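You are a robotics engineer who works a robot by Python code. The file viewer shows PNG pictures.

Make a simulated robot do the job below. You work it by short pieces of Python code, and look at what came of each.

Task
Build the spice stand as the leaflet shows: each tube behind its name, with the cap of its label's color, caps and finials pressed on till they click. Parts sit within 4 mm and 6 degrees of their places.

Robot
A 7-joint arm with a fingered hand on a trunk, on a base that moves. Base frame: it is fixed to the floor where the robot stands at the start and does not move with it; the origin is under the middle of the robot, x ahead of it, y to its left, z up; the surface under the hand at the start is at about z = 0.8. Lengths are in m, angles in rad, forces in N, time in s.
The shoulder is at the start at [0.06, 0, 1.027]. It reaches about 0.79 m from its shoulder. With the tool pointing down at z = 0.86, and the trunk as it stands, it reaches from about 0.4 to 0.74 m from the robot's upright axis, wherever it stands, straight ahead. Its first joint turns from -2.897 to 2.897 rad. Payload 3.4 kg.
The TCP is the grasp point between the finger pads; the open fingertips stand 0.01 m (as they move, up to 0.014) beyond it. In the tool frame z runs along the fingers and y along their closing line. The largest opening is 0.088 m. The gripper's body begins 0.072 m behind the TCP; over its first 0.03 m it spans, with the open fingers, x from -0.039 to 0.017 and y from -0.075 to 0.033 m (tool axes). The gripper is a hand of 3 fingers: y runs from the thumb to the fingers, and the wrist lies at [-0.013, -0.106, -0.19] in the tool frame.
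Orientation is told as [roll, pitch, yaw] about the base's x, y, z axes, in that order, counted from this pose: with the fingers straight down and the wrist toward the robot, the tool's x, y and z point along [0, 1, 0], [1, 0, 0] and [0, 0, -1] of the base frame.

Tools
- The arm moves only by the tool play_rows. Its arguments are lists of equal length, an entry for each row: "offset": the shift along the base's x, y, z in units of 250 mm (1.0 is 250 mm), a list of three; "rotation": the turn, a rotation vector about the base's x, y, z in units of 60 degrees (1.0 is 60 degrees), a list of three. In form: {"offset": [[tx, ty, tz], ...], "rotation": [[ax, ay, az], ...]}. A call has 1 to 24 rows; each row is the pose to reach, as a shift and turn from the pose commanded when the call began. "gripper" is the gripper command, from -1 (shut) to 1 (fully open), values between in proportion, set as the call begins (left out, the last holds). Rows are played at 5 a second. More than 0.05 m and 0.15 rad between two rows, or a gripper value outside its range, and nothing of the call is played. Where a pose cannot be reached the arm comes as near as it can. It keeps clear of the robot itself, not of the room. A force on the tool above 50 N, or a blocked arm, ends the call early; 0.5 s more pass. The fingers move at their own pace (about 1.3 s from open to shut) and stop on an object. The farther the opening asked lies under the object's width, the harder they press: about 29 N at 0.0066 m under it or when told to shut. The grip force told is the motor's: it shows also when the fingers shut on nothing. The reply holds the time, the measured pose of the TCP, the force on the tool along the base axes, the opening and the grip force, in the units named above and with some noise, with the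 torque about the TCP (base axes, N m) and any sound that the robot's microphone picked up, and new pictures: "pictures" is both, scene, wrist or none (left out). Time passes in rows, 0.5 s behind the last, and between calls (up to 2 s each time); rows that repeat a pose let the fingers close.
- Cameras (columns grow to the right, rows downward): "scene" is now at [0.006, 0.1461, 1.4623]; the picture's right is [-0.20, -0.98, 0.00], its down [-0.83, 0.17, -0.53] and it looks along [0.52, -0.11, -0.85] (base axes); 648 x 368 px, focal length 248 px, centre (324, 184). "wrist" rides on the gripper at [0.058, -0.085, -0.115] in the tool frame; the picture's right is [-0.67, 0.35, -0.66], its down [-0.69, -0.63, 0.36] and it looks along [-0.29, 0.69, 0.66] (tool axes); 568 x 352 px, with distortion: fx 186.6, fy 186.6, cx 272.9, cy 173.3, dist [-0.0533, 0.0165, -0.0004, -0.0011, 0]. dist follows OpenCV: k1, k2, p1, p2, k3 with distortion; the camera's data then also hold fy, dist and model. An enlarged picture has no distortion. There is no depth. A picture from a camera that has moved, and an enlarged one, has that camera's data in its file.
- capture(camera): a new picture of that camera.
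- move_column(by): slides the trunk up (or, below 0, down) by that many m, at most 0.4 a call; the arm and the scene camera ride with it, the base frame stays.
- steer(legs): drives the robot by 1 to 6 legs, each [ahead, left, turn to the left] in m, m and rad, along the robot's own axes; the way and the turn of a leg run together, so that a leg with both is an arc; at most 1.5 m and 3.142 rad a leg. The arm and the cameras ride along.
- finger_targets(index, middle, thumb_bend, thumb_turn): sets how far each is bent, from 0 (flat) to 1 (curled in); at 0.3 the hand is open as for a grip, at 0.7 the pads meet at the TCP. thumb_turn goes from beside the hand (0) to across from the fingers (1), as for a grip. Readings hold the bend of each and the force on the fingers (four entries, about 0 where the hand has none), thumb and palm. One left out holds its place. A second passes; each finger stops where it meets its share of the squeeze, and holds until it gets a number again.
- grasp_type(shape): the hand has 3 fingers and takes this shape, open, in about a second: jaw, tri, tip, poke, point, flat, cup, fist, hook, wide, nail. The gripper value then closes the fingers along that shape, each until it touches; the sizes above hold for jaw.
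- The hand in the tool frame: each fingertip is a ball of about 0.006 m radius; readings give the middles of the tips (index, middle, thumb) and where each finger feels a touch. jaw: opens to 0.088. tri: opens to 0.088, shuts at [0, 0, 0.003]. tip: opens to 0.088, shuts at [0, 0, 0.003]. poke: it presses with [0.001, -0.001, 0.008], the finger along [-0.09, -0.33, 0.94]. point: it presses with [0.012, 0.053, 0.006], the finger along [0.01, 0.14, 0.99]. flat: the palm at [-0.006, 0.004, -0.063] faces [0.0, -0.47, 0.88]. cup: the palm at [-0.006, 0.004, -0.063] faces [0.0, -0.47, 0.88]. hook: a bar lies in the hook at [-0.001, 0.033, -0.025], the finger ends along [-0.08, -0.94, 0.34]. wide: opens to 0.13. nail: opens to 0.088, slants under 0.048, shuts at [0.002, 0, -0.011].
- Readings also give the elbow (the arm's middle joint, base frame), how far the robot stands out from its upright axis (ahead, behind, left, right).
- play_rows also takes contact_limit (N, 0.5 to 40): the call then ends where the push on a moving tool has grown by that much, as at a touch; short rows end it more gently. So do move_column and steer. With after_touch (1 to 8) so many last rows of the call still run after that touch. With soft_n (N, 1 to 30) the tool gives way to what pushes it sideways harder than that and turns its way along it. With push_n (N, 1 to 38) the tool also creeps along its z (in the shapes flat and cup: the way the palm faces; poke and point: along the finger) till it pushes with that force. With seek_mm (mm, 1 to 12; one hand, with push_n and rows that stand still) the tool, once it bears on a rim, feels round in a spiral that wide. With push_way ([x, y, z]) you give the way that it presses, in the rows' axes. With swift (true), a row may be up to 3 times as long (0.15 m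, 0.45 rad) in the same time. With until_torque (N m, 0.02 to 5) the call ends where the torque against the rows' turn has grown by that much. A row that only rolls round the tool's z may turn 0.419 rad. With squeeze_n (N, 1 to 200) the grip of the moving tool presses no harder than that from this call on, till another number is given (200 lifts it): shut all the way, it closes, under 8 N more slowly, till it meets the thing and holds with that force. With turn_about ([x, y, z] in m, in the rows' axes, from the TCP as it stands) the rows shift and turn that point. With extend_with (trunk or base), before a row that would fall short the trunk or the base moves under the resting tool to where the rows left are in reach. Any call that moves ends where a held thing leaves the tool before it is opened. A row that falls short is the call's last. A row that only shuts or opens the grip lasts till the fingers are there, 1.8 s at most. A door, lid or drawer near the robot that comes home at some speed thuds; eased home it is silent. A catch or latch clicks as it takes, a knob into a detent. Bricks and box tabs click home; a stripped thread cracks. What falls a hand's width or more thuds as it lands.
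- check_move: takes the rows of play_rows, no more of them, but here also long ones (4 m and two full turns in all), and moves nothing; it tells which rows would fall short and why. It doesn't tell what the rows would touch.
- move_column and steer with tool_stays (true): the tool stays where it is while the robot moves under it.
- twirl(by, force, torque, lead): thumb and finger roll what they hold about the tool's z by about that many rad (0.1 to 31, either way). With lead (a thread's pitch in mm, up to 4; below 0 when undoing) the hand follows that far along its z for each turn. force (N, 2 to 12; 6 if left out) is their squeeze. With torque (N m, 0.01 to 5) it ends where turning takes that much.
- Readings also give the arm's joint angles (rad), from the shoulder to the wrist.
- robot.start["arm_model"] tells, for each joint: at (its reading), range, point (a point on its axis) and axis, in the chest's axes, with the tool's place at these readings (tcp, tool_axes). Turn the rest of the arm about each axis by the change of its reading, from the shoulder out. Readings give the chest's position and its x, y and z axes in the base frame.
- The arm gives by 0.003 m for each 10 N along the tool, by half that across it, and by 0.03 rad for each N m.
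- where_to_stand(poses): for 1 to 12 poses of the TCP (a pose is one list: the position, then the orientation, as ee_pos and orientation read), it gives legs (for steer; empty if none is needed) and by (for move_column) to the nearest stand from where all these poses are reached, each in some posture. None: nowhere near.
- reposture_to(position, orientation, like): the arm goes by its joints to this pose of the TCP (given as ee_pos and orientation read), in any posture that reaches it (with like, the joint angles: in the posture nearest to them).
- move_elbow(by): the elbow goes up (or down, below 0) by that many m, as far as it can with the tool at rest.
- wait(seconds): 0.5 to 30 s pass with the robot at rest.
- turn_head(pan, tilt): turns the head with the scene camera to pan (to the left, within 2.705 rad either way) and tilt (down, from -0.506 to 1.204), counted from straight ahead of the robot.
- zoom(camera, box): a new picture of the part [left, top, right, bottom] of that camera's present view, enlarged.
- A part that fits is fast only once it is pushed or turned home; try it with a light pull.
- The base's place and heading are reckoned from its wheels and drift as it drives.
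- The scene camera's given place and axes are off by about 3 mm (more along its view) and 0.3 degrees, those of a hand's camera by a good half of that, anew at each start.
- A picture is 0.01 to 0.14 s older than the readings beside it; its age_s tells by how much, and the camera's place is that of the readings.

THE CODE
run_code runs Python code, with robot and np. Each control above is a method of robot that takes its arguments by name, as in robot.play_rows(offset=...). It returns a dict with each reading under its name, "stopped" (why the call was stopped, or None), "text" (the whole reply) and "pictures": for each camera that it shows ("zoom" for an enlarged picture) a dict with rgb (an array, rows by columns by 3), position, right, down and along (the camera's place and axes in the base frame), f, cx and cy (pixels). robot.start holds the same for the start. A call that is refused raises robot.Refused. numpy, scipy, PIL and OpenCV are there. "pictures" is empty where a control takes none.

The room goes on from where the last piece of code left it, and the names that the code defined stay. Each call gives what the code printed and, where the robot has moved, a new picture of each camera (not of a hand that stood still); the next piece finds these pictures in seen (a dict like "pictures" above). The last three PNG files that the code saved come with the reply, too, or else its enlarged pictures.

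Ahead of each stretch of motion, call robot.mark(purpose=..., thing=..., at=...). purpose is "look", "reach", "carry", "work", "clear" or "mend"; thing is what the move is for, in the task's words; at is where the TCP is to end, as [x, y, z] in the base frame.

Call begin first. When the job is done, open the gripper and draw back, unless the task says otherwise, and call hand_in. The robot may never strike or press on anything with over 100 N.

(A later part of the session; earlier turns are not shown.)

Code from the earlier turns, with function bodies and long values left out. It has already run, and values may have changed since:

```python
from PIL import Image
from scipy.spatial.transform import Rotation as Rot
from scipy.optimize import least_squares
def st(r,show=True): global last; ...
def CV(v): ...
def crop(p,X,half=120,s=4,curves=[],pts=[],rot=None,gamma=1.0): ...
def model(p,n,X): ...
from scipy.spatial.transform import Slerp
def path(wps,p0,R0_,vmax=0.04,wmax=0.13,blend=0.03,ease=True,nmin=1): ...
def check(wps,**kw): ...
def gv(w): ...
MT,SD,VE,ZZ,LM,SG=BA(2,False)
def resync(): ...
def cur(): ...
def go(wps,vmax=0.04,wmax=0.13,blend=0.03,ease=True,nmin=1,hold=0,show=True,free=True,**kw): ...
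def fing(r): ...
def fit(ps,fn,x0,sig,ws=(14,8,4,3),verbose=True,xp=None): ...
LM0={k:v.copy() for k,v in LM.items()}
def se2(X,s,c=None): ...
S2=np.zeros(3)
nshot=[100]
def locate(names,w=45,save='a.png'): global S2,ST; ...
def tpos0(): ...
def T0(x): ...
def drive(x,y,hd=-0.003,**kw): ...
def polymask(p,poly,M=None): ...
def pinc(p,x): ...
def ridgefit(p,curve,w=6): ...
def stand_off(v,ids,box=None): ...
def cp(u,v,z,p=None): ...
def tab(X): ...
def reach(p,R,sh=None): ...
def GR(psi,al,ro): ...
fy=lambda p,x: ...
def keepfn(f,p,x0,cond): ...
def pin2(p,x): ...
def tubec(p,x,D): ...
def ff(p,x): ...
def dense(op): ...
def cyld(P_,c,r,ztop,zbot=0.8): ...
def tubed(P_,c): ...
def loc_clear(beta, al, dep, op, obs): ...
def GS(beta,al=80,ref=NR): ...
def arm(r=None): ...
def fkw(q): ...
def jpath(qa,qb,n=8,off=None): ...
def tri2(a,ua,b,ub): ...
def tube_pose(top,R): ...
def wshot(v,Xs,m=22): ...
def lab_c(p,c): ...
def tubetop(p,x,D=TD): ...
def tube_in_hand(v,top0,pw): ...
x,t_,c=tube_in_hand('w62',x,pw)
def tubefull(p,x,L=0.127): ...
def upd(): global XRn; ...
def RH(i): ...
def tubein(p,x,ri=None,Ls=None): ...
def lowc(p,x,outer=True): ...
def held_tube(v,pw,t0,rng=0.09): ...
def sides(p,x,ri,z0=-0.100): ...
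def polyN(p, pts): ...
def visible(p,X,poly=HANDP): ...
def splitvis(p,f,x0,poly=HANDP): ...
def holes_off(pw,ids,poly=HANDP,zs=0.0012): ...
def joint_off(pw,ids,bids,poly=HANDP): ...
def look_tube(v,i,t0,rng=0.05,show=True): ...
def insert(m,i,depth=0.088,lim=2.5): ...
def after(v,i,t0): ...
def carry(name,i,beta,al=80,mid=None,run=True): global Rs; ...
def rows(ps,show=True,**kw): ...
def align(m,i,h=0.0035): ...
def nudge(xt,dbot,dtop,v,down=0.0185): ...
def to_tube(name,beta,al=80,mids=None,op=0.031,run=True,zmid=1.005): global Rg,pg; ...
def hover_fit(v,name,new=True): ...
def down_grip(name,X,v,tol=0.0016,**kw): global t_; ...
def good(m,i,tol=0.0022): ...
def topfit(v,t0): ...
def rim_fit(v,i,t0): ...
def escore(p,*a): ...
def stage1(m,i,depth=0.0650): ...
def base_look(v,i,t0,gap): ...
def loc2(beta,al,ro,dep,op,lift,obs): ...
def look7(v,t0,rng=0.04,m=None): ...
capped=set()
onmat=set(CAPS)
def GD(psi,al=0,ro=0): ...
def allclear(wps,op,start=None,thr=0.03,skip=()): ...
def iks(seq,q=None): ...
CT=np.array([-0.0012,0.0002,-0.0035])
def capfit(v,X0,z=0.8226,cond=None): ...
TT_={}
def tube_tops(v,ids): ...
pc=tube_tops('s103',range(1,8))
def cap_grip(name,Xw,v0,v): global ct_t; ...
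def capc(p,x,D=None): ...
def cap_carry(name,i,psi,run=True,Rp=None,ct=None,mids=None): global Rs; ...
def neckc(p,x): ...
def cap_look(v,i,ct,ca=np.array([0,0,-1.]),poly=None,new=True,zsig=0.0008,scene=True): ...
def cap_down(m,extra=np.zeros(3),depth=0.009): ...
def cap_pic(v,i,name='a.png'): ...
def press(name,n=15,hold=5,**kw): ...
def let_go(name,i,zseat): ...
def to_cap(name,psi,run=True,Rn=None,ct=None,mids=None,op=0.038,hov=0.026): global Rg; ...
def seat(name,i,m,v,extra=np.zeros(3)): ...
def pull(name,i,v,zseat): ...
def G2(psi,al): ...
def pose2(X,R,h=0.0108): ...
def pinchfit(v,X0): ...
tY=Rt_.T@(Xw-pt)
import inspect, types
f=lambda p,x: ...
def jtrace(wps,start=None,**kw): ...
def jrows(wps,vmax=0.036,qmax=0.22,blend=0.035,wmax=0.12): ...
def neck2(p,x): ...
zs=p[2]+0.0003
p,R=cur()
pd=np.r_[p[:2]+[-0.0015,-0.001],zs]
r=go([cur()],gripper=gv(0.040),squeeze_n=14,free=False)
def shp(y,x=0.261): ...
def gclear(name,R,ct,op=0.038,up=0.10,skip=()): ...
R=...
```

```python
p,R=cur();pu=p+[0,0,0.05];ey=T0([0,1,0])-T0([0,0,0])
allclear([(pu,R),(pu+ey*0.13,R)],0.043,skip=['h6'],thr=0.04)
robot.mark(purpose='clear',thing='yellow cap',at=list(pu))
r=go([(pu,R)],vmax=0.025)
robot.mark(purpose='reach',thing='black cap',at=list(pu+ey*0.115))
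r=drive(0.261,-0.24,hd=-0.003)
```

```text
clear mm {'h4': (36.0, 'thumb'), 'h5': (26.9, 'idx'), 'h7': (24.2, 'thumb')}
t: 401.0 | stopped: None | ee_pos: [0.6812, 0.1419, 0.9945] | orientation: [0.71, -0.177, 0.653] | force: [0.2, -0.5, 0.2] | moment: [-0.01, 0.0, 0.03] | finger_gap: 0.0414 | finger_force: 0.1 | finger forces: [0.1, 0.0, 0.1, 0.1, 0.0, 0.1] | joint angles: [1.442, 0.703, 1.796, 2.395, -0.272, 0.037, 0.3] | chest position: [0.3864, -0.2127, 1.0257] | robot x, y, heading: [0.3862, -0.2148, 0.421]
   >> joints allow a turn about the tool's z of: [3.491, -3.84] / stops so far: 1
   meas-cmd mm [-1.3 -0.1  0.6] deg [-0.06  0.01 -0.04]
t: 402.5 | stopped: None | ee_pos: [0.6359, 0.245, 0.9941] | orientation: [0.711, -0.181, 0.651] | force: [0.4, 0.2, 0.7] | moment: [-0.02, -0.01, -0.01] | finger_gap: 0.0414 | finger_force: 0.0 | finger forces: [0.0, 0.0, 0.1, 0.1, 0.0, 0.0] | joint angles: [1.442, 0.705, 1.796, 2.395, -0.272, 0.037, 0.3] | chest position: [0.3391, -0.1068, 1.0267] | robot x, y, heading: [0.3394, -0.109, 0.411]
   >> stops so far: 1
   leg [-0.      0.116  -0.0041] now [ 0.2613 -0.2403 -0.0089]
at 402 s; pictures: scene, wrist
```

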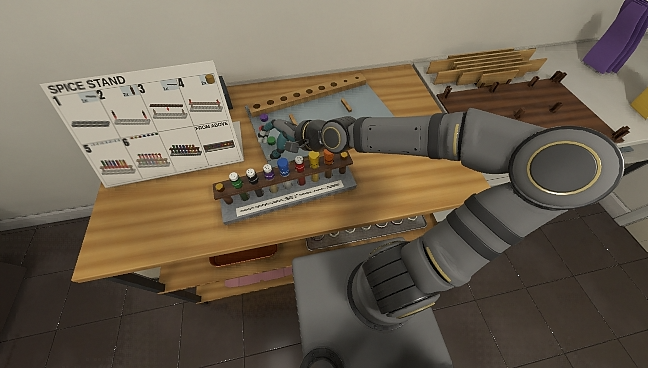

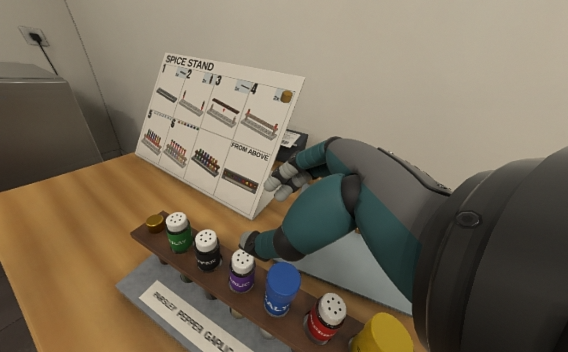

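```python
S2_before=S2.copy()
pc=locate(['r1','r2','r3','r4','r5','r6','r7','cNL','cNR','purple'],w=25,save=None)
print(S2-S2_before)
TT_old=dict(TT_)
pc2=tube_tops('s123',[1,2,3,5]);print(TT_old)
c=np.mean([LM['r3'],LM['h4']],0)
Image.fromarray(crop(pc,c,(480,440),1.4,pts=[LM[n] for n in ['r1','r2','r3','r4','r5','r6','r7','cNL','cNR','purple','red','green','black']]+[np.r_[LM['h%d'%i][:2],0.9378] for i in range(1,8)])).save('a.png')
```

```text
Traceback (most recent call last):
  File "code202", line 2, in <module>
    pc=locate(['r1','r2','r3','r4','r5','r6','r7','cNL','cNR','purple'],w=25,save=None)
  File "code65", line 16, in locate
    s,sc=shiftfit(pc,sum([model(pc,n,LM[n]) for n in hs],[]),w);c=np.mean([LM[n] for n in hs],0)
                     ~~~^^^^^^^^^^^^^^^^^^^^^^^^^^^^^^^^^^^^
TypeError: can only concatenate list (not "NoneType") to list
at 402 s; pictures: 1710_zoom.png, 1711_zoom.png, 1712_zoom.png
```

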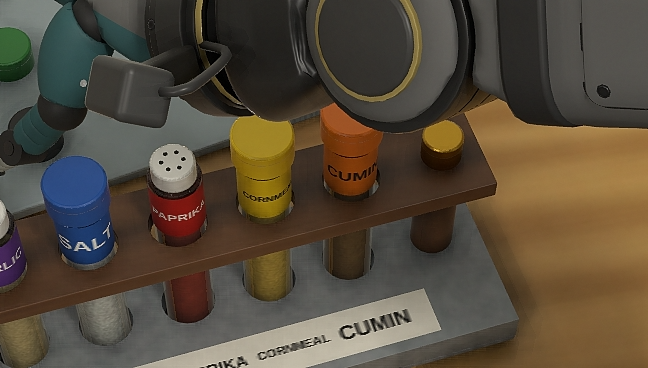

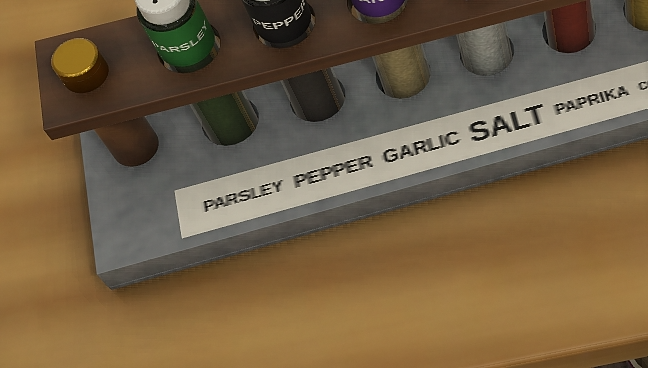

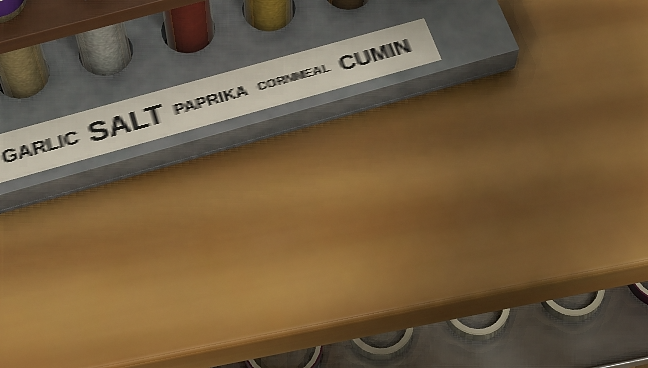

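```python
v='L%d'%nshot[0];pc=CV(v)
names=['r1','r2','r3','r4','r5','r6','r7','cNL','cNR','purple','red','green','black']
print([n for n in names if model(pc,n,LM[n]) is not None],pc['rgb'].shape)
c=(LM['r3']+LM['h4'])/2
Image.fromarray(crop(pc,c+[-0.04,-0.03,0],(480,480),1.4,pts=[LM[n] for n in names]+[np.r_[LM['h%d'%i][:2],0.9378] for i in range(1,8)])).save('a.png')
```

```text
['r1', 'r2', 'r3', 'r4', 'r5', 'r6', 'r7', 'purple', 'red', 'green', 'black'] (908, 1029, 3)
at 402 s; pictures: a.png
```

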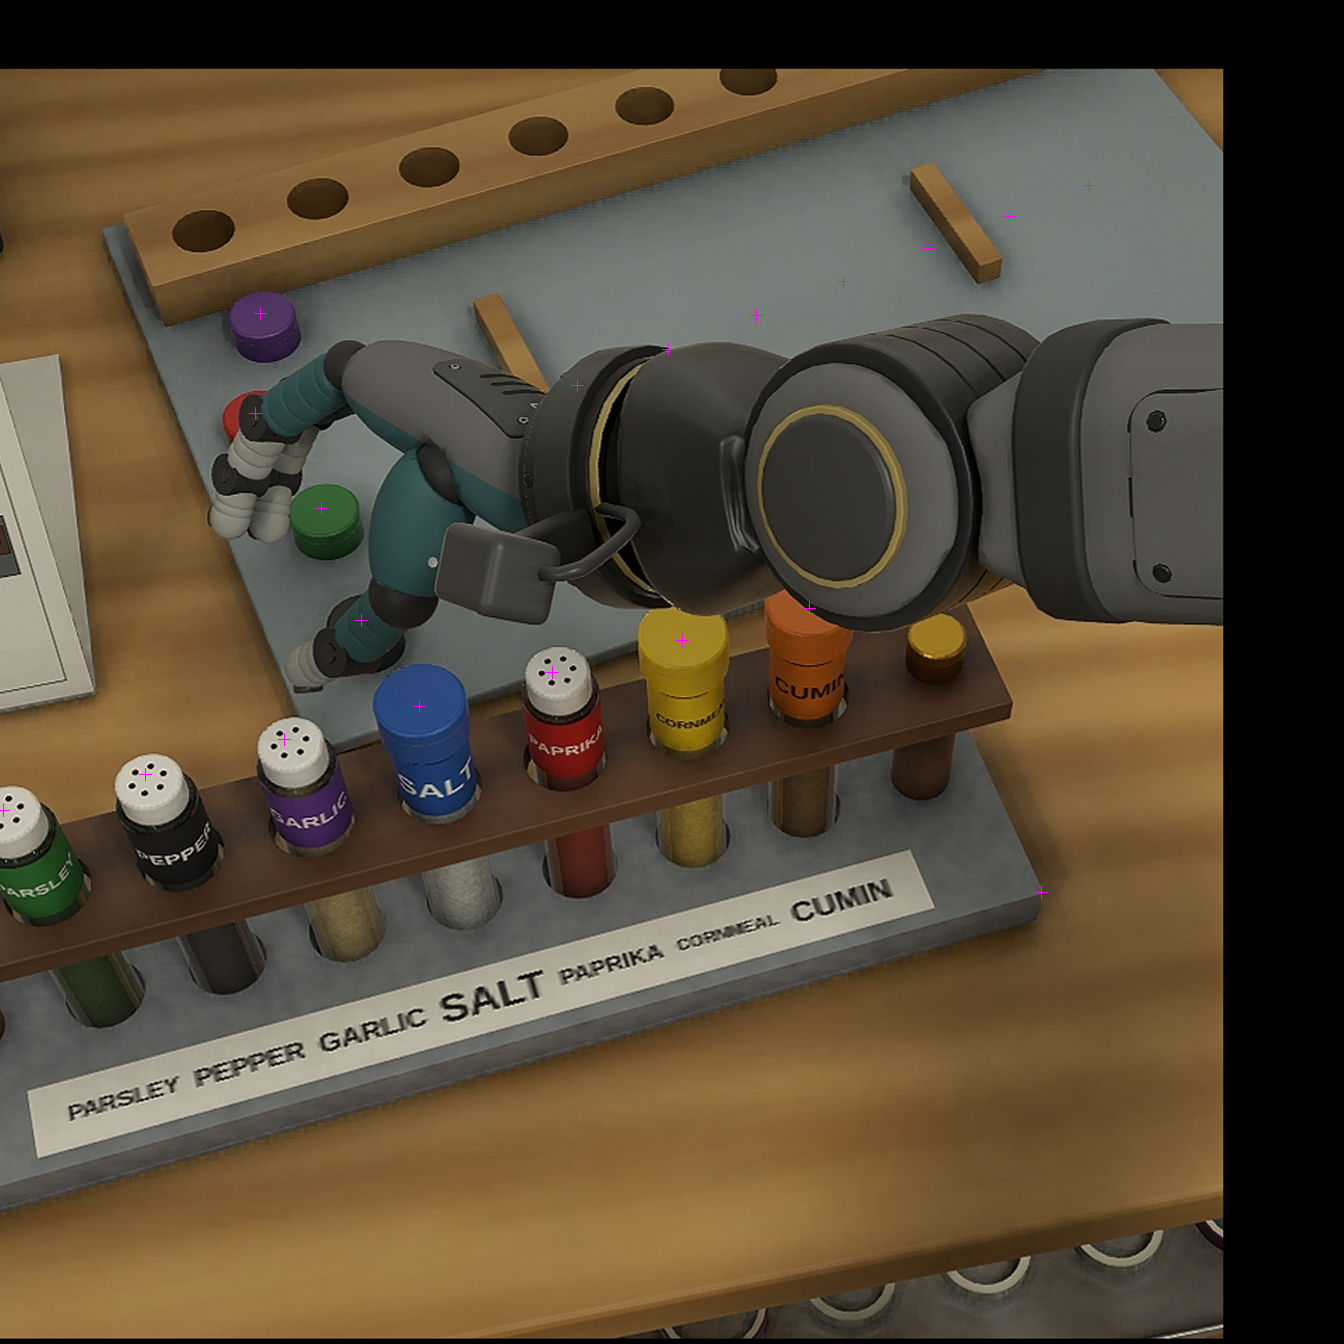

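```python
TT_old=dict(TT_)
obs={};ref={}
for n in ('purple','green'):
    X0=np.r_[LM[n][:2],0.8222];f=lambda p,x:capc(p,np.r_[x,0.8222])[:4]
    gr=np.arange(-0.005,0.0051,0.0005);best=max((escore(pc,f(pc,X0[:2]+[a,b])),a,b) for a in gr for b in gr)
    x=fit([pc],f,X0[:2]+best[1:],[.003,.003],ws=(6,6));obs[n]=x;ref[n]=LM0[n];print(n,x-X0[:2])
pc2=tube_tops('s123',[1,2,3,5])
dd={i:TT_[i]-TT_old[i] for i in (1,2,3,5)};print(dd)
def rs(s):
    o=[se2(LM0[n],s)[:2]-obs[n] for n in obs]+[se2(LM0['h%d'%i],s)[:2]-(LM['h%d'%i]+dd[i])[:2] for i in dd]
    return np.r_[np.ravel(o),(s[2]-S2[2])*0.1]
sol=least_squares(rs,S2,x_scale=0.001);print(sol.x-S2,(rs(sol.x)*1000).round(1))
S2=sol.x
for n in LM0: LM[n]=se2(LM0[n],S2)
pc2=tube_tops('s123',[1,2,3,5]);print(tpos0())
```

```text
fit n [80] inl 79 med 0.17 sig [0.0003 0.0002]
purple [0.001 0.   ]
   fit n [80] inl 76 med 0.27 sig [0.0003 0.0002]
green [ 0.0005 -0.0002]
{1: [-0.7, -0.6], 2: [-1.6, -1.4], 3: [-0.6, -2.2], 5: [1.1, -1.3]}
{1: array([-0.0005, -0.0009,  0.    ]), 2: array([-0.0005, -0.0009,  0.    ]), 3: array([-0.0004, -0.001 ,  0.    ]), 5: array([-0.0003, -0.0009,  0.    ])}
[ 0.     -0.0007  0.0012] [-1.1 -0.5 -0.6 -0.3  0.4  0.1  0.4  0.2  0.4  0.2  0.4  0.2  0.1]
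{1: [-0.6, 0.2], 2: [-1.6, -0.7], 3: [-0.6, -1.4], 5: [1.0, -0.6]}
[ 0.2614 -0.2392 -0.0101]
at 402 s; pictures: 1720_zoom.png, 1721_zoom.png, 1722_zoom.png
```

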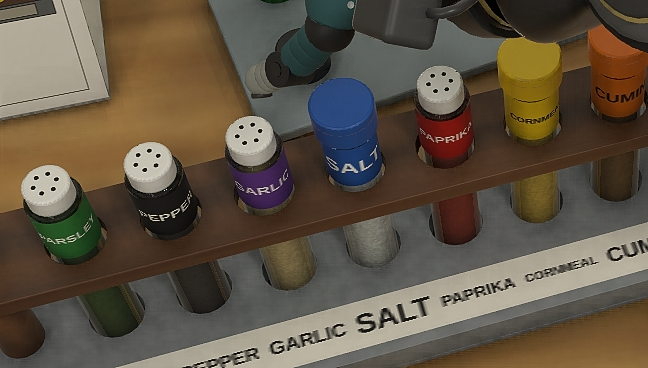

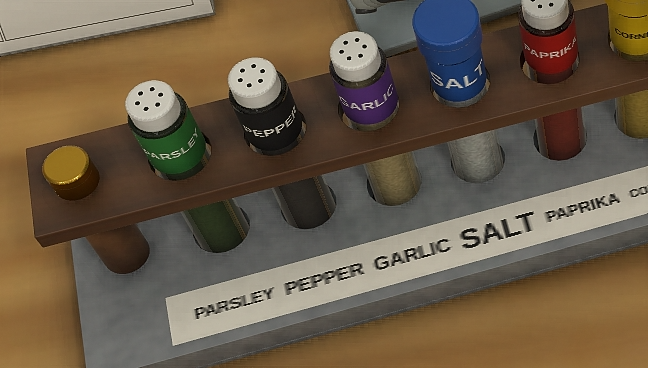

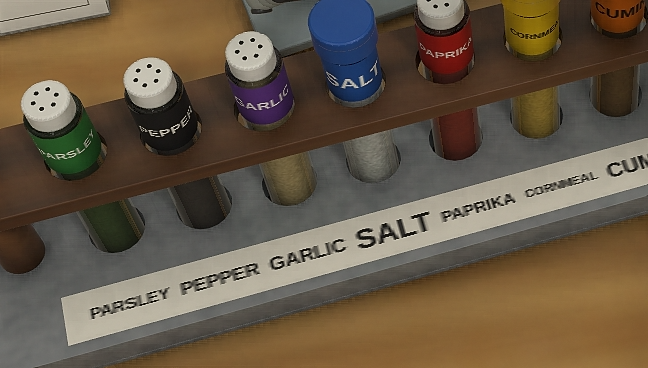

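```python
Rg=GD(42);pg=np.r_[LM['black'][:2],0.8222]-Rg@CT;p,R=cur()
sl=Slerp([0,1],Rot.from_matrix([R,Rg]))
wps=[(np.r_[(p*0.35+pg*0.65)[:2],0.975],sl(0.7).as_matrix()),(pg+[0,0,0.085],Rg),(pg+[0,0,0.026],Rg)]
allclear(wps+[(pg,Rg)],0.040,skip=['black'],thr=0.04);r=check(wps+[(pg,Rg)])
o=jtrace(wps,vmax=0.036,wmax=0.12,blend=0.035)
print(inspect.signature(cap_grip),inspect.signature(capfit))
```

```text
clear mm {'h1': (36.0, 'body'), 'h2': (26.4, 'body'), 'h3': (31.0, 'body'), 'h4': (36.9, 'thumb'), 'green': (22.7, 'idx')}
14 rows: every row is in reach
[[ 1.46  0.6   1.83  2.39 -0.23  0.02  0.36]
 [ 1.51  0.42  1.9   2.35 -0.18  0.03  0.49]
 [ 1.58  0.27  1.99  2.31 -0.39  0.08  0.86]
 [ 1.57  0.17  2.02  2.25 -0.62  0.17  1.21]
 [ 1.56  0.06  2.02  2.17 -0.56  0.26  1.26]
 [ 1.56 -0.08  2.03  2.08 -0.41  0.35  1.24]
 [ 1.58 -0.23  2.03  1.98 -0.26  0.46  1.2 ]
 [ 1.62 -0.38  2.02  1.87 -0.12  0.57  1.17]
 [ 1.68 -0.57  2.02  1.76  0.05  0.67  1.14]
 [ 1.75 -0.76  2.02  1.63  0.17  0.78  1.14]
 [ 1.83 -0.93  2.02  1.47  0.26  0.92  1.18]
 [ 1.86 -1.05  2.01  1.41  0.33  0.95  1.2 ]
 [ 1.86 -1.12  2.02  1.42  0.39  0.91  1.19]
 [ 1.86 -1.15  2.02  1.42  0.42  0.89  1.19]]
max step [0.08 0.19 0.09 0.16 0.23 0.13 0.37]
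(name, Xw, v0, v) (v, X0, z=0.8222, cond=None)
at 402 s; pictures: scene, wrist
```

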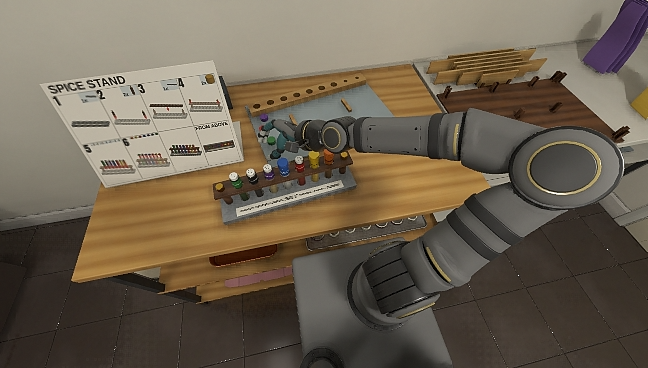

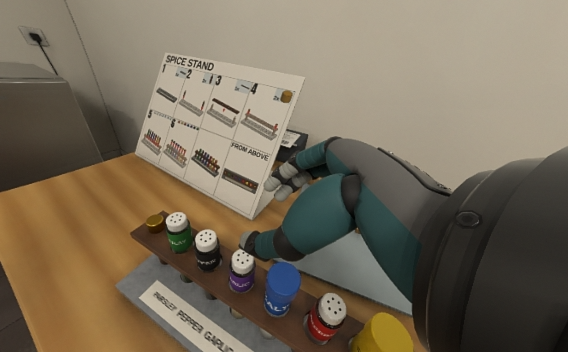

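```python
ps=jrows(wps);print(len(ps))
robot.mark(purpose='reach',thing='black cap',at=list(pg))
r=rows(ps,gripper=gv(0.038));arm();fing(r)
Xw,t=capfit('w128',np.r_[LM['black'][:2],0.8222])
```

```text
15
t: 406.4 | stopped: None | ee_pos: [0.7556, 0.2883, 0.8446] | orientation: [0.001, -0.001, -0.415] | force: [-0.4, -0.7, 0.3] | moment: [0.02, 0.03, -0.03] | finger_gap: 0.0381 | finger_force: 0.0 | finger forces: [0.0, 0.1, 0.0, 0.0, 0.0, 0.1] | joint angles: [1.965, -1.004, 2.224, 1.424, 0.129, 0.85, 1.354] | chest position: [0.3391, -0.1063, 1.0262] | robot x, y, heading: [0.3395, -0.1091, 0.411]
   >> joints allow a turn about the tool's z of: [0.873, -0.698] / stops so far: 1
   meas-cmd mm [ 0.9 -0.   0.9] deg [ 0.11 -0.03  0.08]
   elbow(table) [ 0.438 -0.036  1.147] links [[0.323, -0.239, 1.026], [0.439, -0.037, 1.149], [0.535, -0.001, 1.127], [0.725, 0.021, 1.036]]
   tips [[0.0052, 0.025, 0.0038], [-0.0104, 0.0251, 0.0029], [0.0003, -0.0255, 0.0019]] bend [0.53, 0.53, 0.52, 1.0]
   fit n [37] inl 22 med 0.69 sig [0.0002 0.0001]
   cap [0.7544 0.2857 0.8222] off [ 0.0002 -0.0013  0.    ] in tool [-0.0026  0.0002  0.0244] view-tracked [ 0.0003 -0.0001  0.0014]
at 406 s; pictures: scene, wrist, a.png
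```

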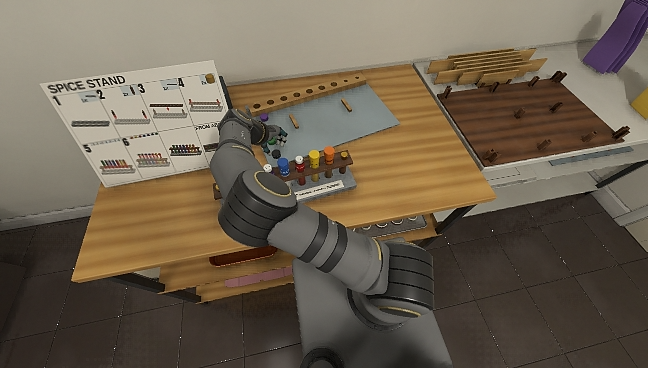

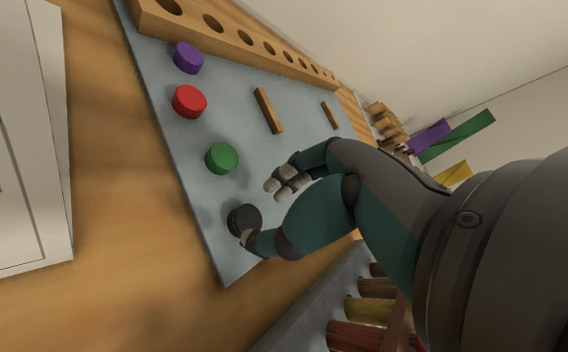

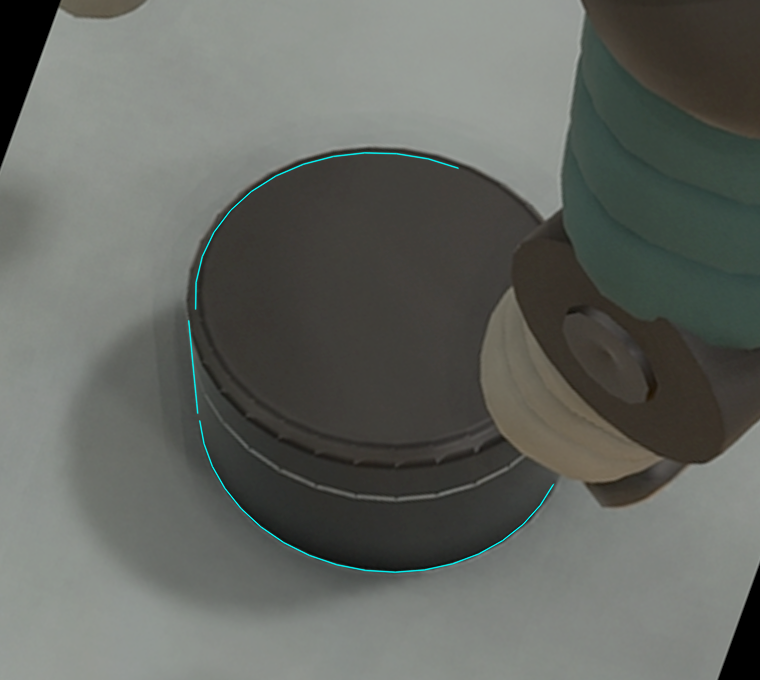

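```python
out=cap_grip('black',Xw,'w128','w129');arm()
```

```text
t: 408.2 | stopped: None | ee_pos: [0.7539, 0.2874, 0.8181] | orientation: [0.001, -0.001, -0.415] | force: [-0.8, -0.7, 0.1] | moment: [-0.03, 0.0, 0.02] | finger_gap: 0.0381 | finger_force: 0.0 | finger forces: [0.0, 0.0, 0.0, 0.1, 0.0, 0.0] | joint angles: [1.972, -1.058, 2.241, 1.431, 0.154, 0.803, 1.372] | chest position: [0.3391, -0.1063, 1.0262] | robot x, y, heading: [0.3395, -0.1091, 0.411]
   >> joints allow a turn about the tool's z of: [0.873, -0.698] / stops so far: 1
   meas-cmd mm [ 0.3 -0.2 -0.5] deg [ 0.08 -0.05  0.06]
   tips [[0.0052, 0.025, 0.0038], [-0.0104, 0.0251, 0.0029], [0.0003, -0.0255, 0.0019]] bend [0.53, 0.53, 0.52, 1.0]
   fit n [32] inl 29 med 0.49 sig [0.0001 0.0001]
   cap [0.7546 0.2868 0.8222] off [0.0002 0.0011 0.    ] in tool [-0.0009 -0.0005 -0.0037] view-tracked [ 0.001  -0.0001 -0.0001]
t: 409.9 | stopped: None | ee_pos: [0.7538, 0.2874, 0.818] | orientation: [0.001, -0.001, -0.415] | force: [-0.4, -0.2, 0.0] | moment: [-0.01, 0.0, 0.01] | finger_gap: 0.0211 | finger_force: 10.1 | finger forces: [5.6, 4.6, 0.0, 0.0, 9.9, 0.0] | joint angles: [1.972, -1.058, 2.241, 1.431, 0.155, 0.803, 1.372] | chest position: [0.3391, -0.1063, 1.0262] | robot x, y, heading: [0.3395, -0.1091, 0.411]
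   >> mean force: [-0.1, 0.05, 0.08] / touch: [[0.0044, 0.0128, 0.0034], [-0.0081, 0.0133, 0.0034], [-0.0001, -0.0141, 0.0028]] / joints allow a turn about the tool's z of: [0.873, -0.698] / stops so far: 1
   meas-cmd mm [ 0.1 -0.1 -0.4] deg [ 0.06 -0.03  0.04]
   tips [[0.0051, 0.0169, 0.0024], [-0.0093, 0.0155, 0.0044], [-0.0004, -0.0183, 0.0033]] bend [0.61, 0.6, 0.6, 1.0]
   elbow(table) [ 0.443 -0.032  1.136] links [[0.323, -0.239, 1.026], [0.443, -0.032, 1.136], [0.538, 0.003, 1.109], [0.724, 0.019, 1.01]]
at 410 s; pictures: scene, wrist, a.png
```

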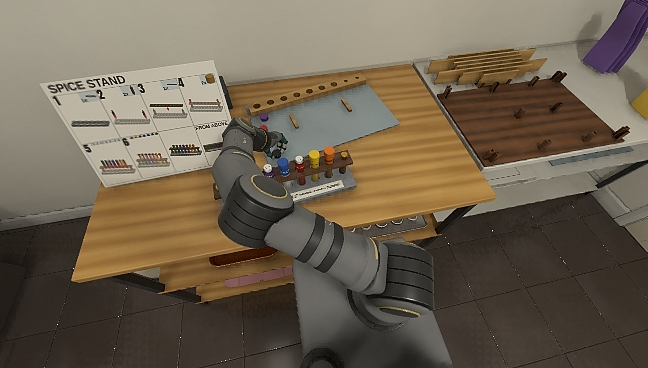

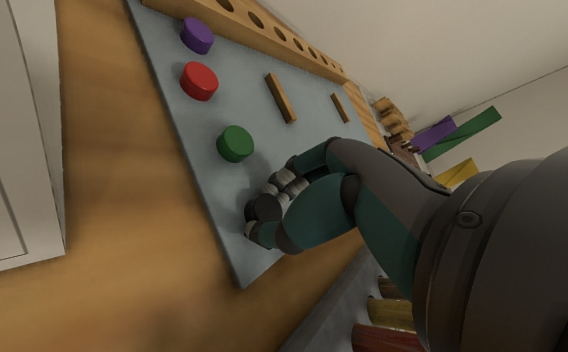

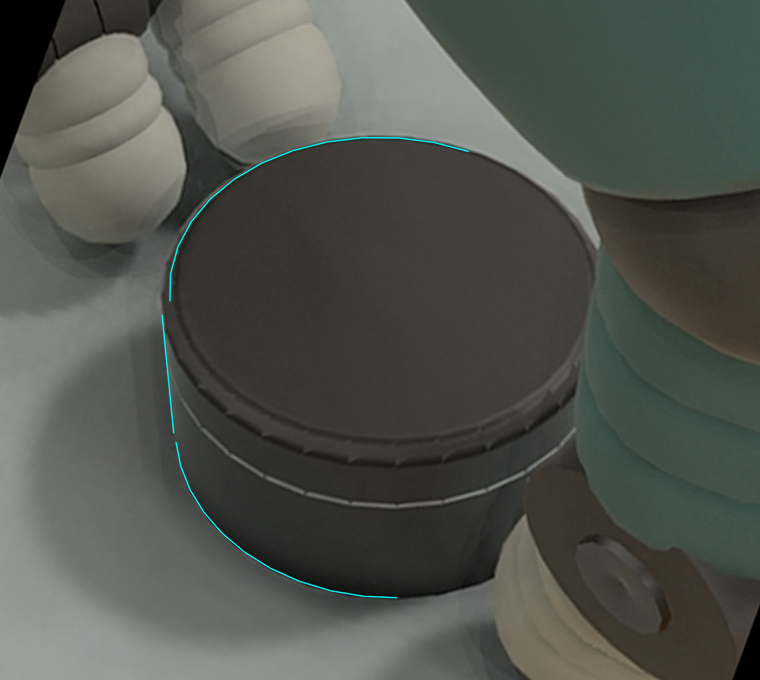

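```python
def carry_wps(i,Rs_,ct,up=0.06):
    top=np.r_[LM['h%d'%i][:2],0.9378]+TT_.get(i,0);ph=top+[0,0,0.014+0.0153]-Rs_@ct;p,R=cur()
    d=ph-p;d[2]=0;n=np.linalg.norm(d)
    return [(p+[0,0,up],R),(np.r_[(ph-d/n*min(0.075,0.7*n))[:2],0.982],Rot.from_matrix([R,Rs_,Rs_]).mean().as_matrix()),(ph+[0,0,0.014],Rs_),(ph,Rs_)]
onmat.discard('black')
wps=carry_wps(2,GD(74),CT);ph=wps[-1][0]
allclear(wps+[(ph-[0,0,0.026],GD(74))],0.038,skip=['h2']);r=check(wps+[(ph-[0,0,0.03],GD(74))]);o=jtrace(wps,vmax=0.036,wmax=0.12,blend=0.035)
p,R=cur();print([tab(a+b@CT).round(3).tolist() for a,b in path(wps,p,R,vmax=0.02,ease=False,blend=0.035)])
```

```text
clear mm {'h1': (21.9, 'thumb'), 'h3': (14.7, 'mid'), 'green': (23.7, 'idx')}
9 rows: every row is in reach
[[ 1.96 -1.02  2.24  1.43  0.12  0.84  1.38]
 [ 1.96 -0.94  2.24  1.43  0.06  0.89  1.37]
 [ 1.91 -0.82  2.24  1.5  -0.02  0.88  1.35]
 [ 1.85 -0.69  2.25  1.58 -0.12  0.86  1.33]
 [ 1.78 -0.56  2.26  1.66 -0.23  0.86  1.32]
 [ 1.72 -0.43  2.27  1.71 -0.33  0.88  1.31]
 [ 1.64 -0.32  2.28  1.79 -0.44  0.88  1.35]
 [ 1.54 -0.23  2.3   1.88 -0.54  0.87  1.42]
 [ 1.5  -0.19  2.31  1.94 -0.59  0.86  1.46]
 [ 1.49 -0.2   2.31  1.95 -0.59  0.84  1.47]]
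max step [0.09 0.13 0.02 0.09 0.11 0.05 0.07]
[[0.802, -0.048, 0.841], [0.802, -0.048, 0.86], [0.8, -0.047, 0.878], [0.793, -0.044, 0.894], [0.782, -0.039, 0.909], [0.772, -0.035, 0.923], [0.761, -0.03, 0.938], [0.75, -0.025, 0.953], [0.74, -0.021, 0.967], [0.728, -0.016, 0.98], [0.714, -0.009, 0.985], [0.697, -0.002, 0.984], [0.679, 0.006, 0.982], [0.664, 0.013, 0.979], [0.658, 0.016, 0.967]]
at 410 s; pictures: scene, wrist
```

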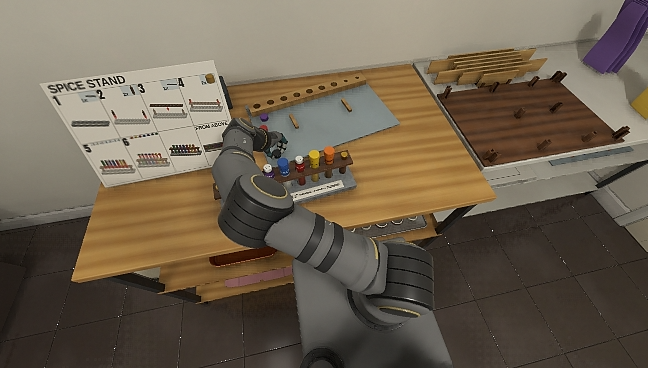

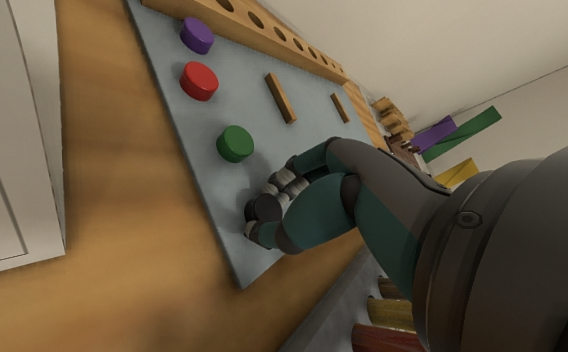

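```python
r=cap_carry('black',2,74)
m=cap_look('w130',2,CT+[0,0,-0.0003])
```

```text
clear mm {'h1': (29.9, 'thumb'), 'h2': (17.0, 'idx'), 'h3': (24.2, 'mid'), 'green': (23.8, 'idx')}
9 rows: every row is in reach
t: 412.5 | stopped: None | ee_pos: [0.5949, 0.2858, 0.965] | orientation: [-0.005, 0.002, 0.138] | force: [-0.2, 0.9, -0.1] | moment: [0.0, 0.0, 0.0] | finger_gap: 0.0209 | finger_force: 10.0 | finger forces: [5.4, 4.2, 0.1, 0.1, 9.2, 0.1] | joint angles: [1.161, -0.37, 1.881, 1.95, -0.298, 0.771, 1.258] | chest position: [0.3388, -0.1066, 1.0265] | robot x, y, heading: [0.3395, -0.1091, 0.411]
   >> touch: [[0.0037, 0.013, 0.0034], [-0.008, 0.0119, 0.0033], [-0.001, -0.0149, 0.0014]] / joints allow a turn about the tool's z of: [1.92, -3.491] / stops so far: 1
   meas-cmd mm [-1.7 -1.1  1.1] deg [-0.26  0.06 -0.21]
   tips [[0.0049, 0.0161, 0.0018], [-0.0093, 0.0155, 0.0044], [-0.0004, -0.0183, 0.0033]] bend [0.61, 0.61, 0.59, 1.0]
   elbow(table) [ 0.312 -0.131  1.267] links [[0.323, -0.239, 1.027], [0.312, -0.131, 1.266], [0.394, -0.066, 1.25], [0.555, 0.032, 1.155]]
   fit n [62] inl 61 med 0.33 sig [0.0007 0.0003 0.0008 0.0186 0.0127]
   fit n [74] inl 51 med 0.57 sig [0.0001 0.0001 0.0001]
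   cap tilt [-0.  -1.7] in tool [-0.0019  0.0002 -0.0046] [-0.032  -0.006  -0.9995] | tube off [-0.0005 -0.0002  0.0004] | cap bottom - neck top [-0.0007 -0.0012  0.0158]
at 412 s; pictures: scene, wrist, a.png
```

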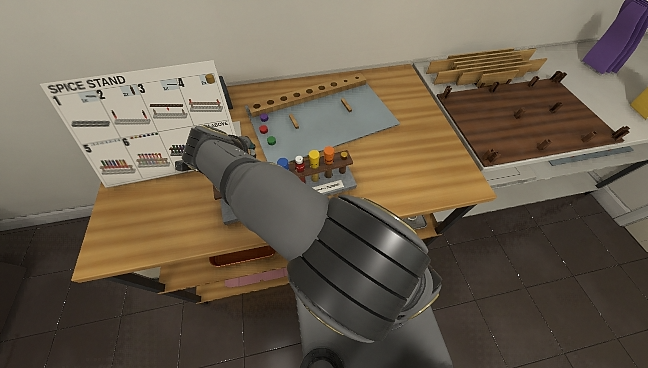

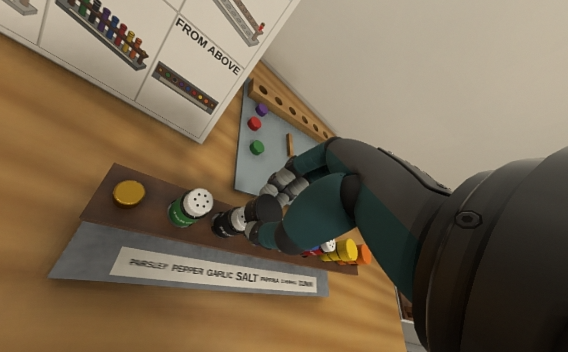

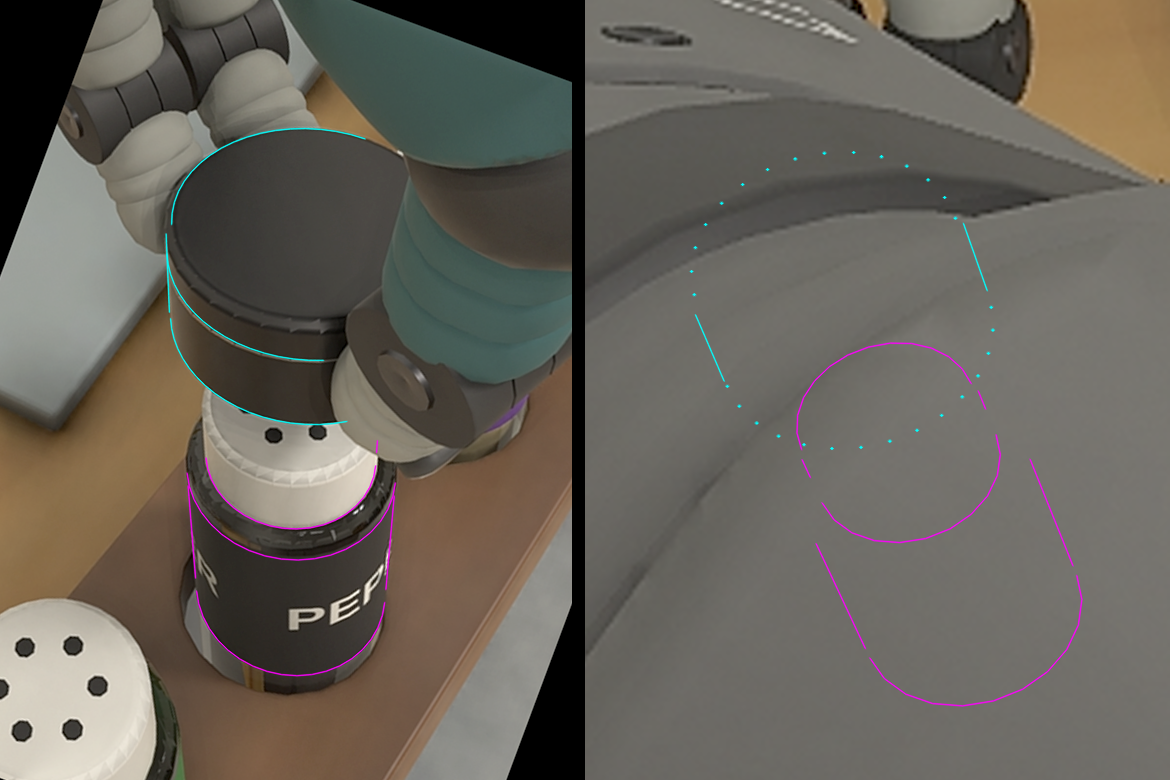

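```python
zs=seat('black',2,m,'w131');print(zs)
```

```text
t: 414.3 | stopped: None | ee_pos: [0.5972, 0.288, 0.9397] | orientation: [-0.032, 0.004, 0.137] | force: [-0.6, -0.2, 0.2] | moment: [-0.02, 0.03, 0.0] | finger_gap: 0.0209 | finger_force: 10.0 | finger forces: [5.3, 4.3, 0.0, 0.0, 9.2, 0.0] | joint angles: [1.243, -0.447, 1.955, 1.955, -0.239, 0.726, 1.236] | chest position: [0.3387, -0.1065, 1.0265] | robot x, y, heading: [0.3395, -0.1091, 0.411]
   >> touch: [[0.0048, 0.013, 0.0031], [-0.0077, 0.0121, 0.003], [-0.0011, -0.0146, 0.0015]] / joints allow a turn about the tool's z of: [1.92, -0.698] / stops so far: 1
   meas-cmd mm [ 0.1 -0.   0.9] deg [-0.07 -0.06 -0.21]
   tips [[0.0049, 0.0161, 0.0018], [-0.0093, 0.0155, 0.0044], [-0.0004, -0.0183, 0.0033]] bend [0.61, 0.61, 0.59, 1.0]
   cap bottom below neck top mm 8.7
t: 415.8 | stopped: None | ee_pos: [0.5976, 0.2884, 0.9353] | orientation: [-0.028, 0.001, 0.139] | force: [0.4, -0.6, 13.0] | moment: [-0.02, -0.01, -0.01] | finger_gap: 0.0221 | finger_force: 14.2 | finger forces: [8.2, 7.1, 0.0, 0.1, 14.9, 0.0] | joint angles: [1.25, -0.463, 1.962, 1.962, -0.23, 0.709, 1.239] | chest position: [0.3368, -0.1078, 1.0269] | robot x, y, heading: [0.3395, -0.1091, 0.411]
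   >> mean force: [0.04, 0.11, 8.96] / touch: [[0.0055, 0.012, 0.003], [-0.0077, 0.0121, 0.0023], [-0.0007, -0.0144, 0.0023]] / joints allow a turn about the tool's z of: [2.094, -0.698] / heard: snap / stops so far: 1
   meas-cmd mm [ 0.3 -0.1 -3.6] deg [ 0.13 -0.18 -0.13]
   tips [[0.0054, 0.0153, 0.0027], [-0.009, 0.016, 0.0027], [0.0011, -0.0185, 0.0016]] bend [0.62, 0.62, 0.59, 1.0]
t: 416.9 | stopped: None | ee_pos: [0.5969, 0.2879, 0.9417] | orientation: [-0.032, 0.004, 0.138] | force: [0.9, -0.1, -1.4] | moment: [0.02, -0.05, -0.01] | finger_gap: 0.0224 | finger_force: 10.0 | finger forces: [5.1, 4.6, 0.0, 0.0, 9.2, 0.0] | joint angles: [1.23, -0.445, 1.941, 1.953, -0.239, 0.733, 1.232] | chest position: [0.3386, -0.1054, 1.0249] | robot x, y, heading: [0.3395, -0.1091, 0.411]
   >> touch: [[0.0038, 0.0118, 0.0031], [-0.009, 0.0114, 0.0035], [-0.0006, -0.0146, 0.0021]] / joints allow a turn about the tool's z of: [1.92, -0.698] / stops so far: 1
   lifted 4.1
0.9381417172742075
at 417 s; pictures: scene, wrist, b.png, a.png
```

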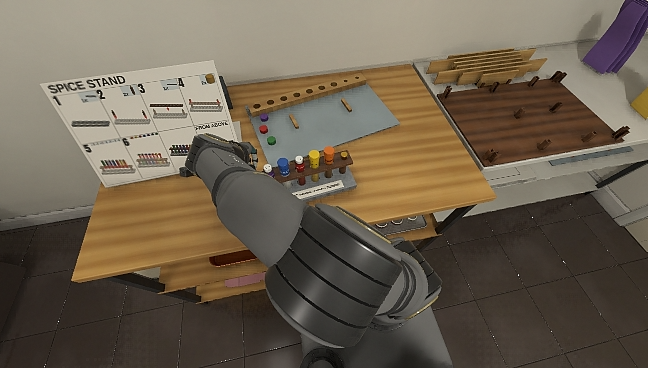

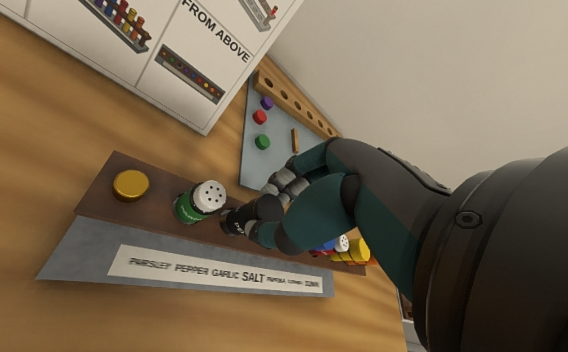

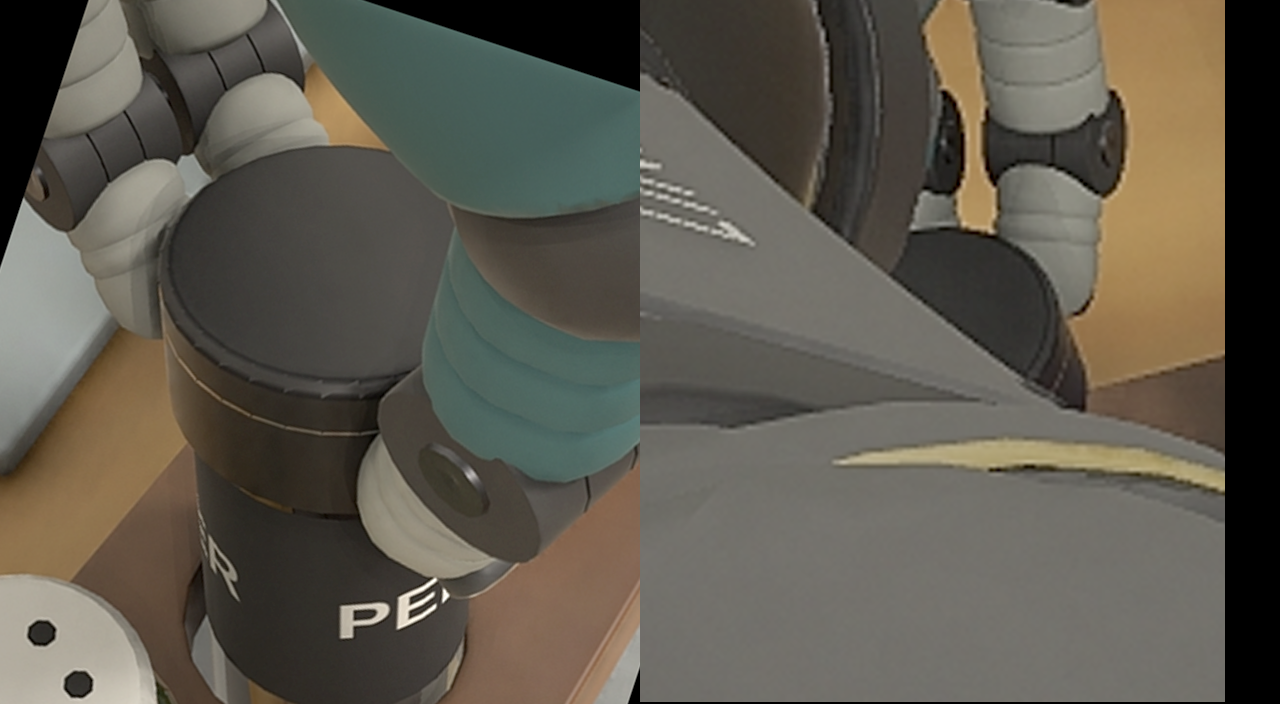

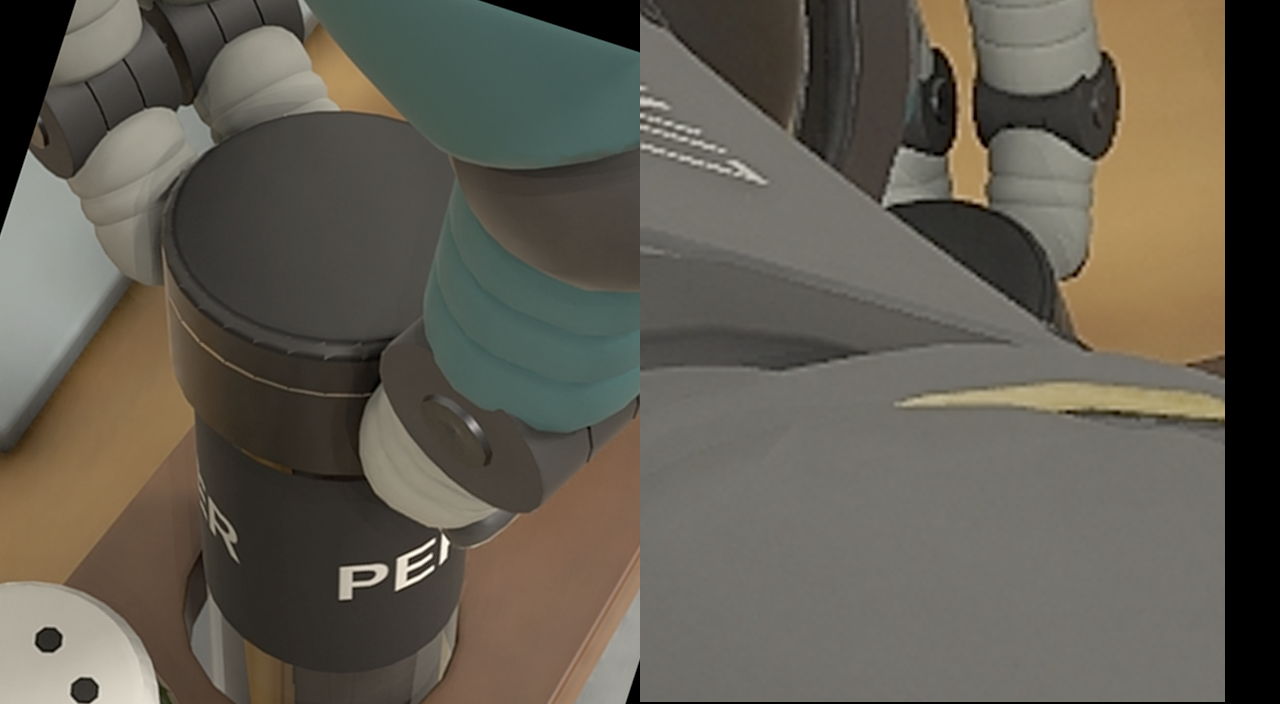

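```python
r=let_go('black',2,zs)
r=to_cap('green',68,run=False)
```

```text
t: 418.9 | stopped: None | ee_pos: [0.5955, 0.2892, 0.9378] | orientation: [-0.032, 0.005, 0.138] | force: [0.3, -0.6, 0.0] | moment: [0.01, -0.04, -0.02] | finger_gap: 0.0369 | finger_force: 0.0 | finger forces: [0.0, 0.0, 0.0, 0.0, 0.0, 0.0] | joint angles: [1.237, -0.456, 1.951, 1.957, -0.23, 0.723, 1.232] | chest position: [0.3385, -0.1054, 1.025] | robot x, y, heading: [0.3395, -0.1091, 0.411]
   >> mean force: [0.25, 0.02, -0.29] / joints allow a turn about the tool's z of: [2.094, -0.698] / stops so far: 1
   meas-cmd mm [-1.   1.2 -0.5] deg [-0.01  0.05  0.02]
   tips [[0.0052, 0.024, 0.0028], [-0.0101, 0.0248, 0.0024], [0.0002, -0.0258, 0.0029]] bend [0.54, 0.53, 0.54, 1.0]
   clear mm {'h1': (21.4, 'thumb'), 'h2': (3.6, 'idx'), 'h3': (17.8, 'mid'), 'red': (14.2, 'idx')}
11 rows: every row is in reach
at 419 s; pictures: scene, wrist
```

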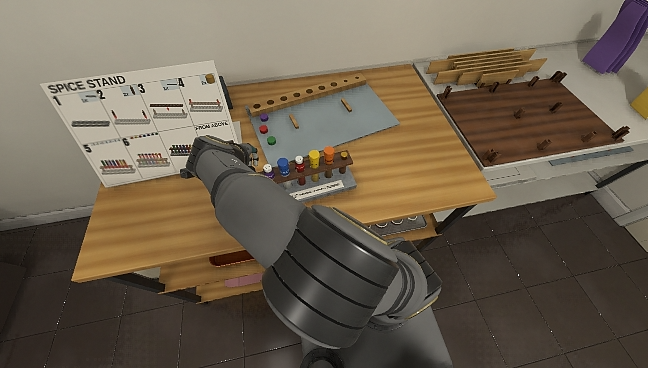

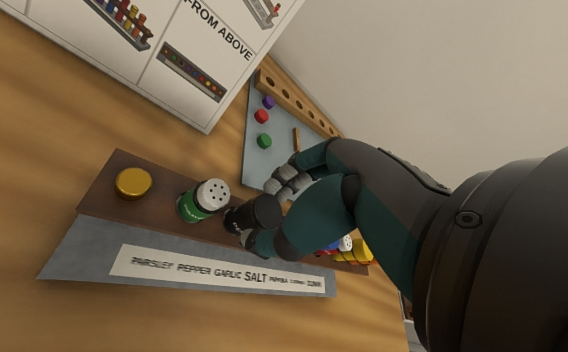

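```python
r=to_cap('green',68)
Xw,t=capfit('w132',np.r_[LM['green'][:2],0.8222])
```

```text
clear mm {'h1': (21.4, 'thumb'), 'h2': (3.6, 'idx'), 'h3': (17.8, 'mid'), 'red': (14.2, 'idx')}
11 rows: every row is in reach
t: 421.6 | stopped: None | ee_pos: [0.8101, 0.3198, 0.8456] | orientation: [0.003, 0.002, 0.036] | force: [0.0, -1.3, -0.7] | moment: [0.02, 0.04, -0.01] | finger_gap: 0.0376 | finger_force: 0.1 | finger forces: [0.1, 0.1, 0.1, 0.0, 0.0, 0.0] | joint angles: [2.142, -1.028, 2.29, 1.314, 0.311, 0.604, 0.771] | chest position: [0.339, -0.1052, 1.0251] | robot x, y, heading: [0.3395, -0.1091, 0.411]
   >> joints allow a turn about the tool's z of: [0.698, -0.349] / stops so far: 1
   meas-cmd mm [ 3.6 -1.6  0.9] deg [ 0.14  0.12 -0.05]
   elbow(table) [ 0.468 -0.054  1.143] links [[0.323, -0.238, 1.025], [0.474, -0.056, 1.141], [0.573, -0.025, 1.122], [0.764, -0.013, 1.034]]
   fit n [41] inl 21 med 0.9 sig [0.0002 0.0001]
   cap [0.8061 0.3215 0.8222] off [0.0002 0.0006 0.    ] in tool [ 0.0003 -0.0023  0.0233] view-tracked [-0.0008  0.0007 -0.    ]
at 422 s; pictures: scene, wrist, a.png
```

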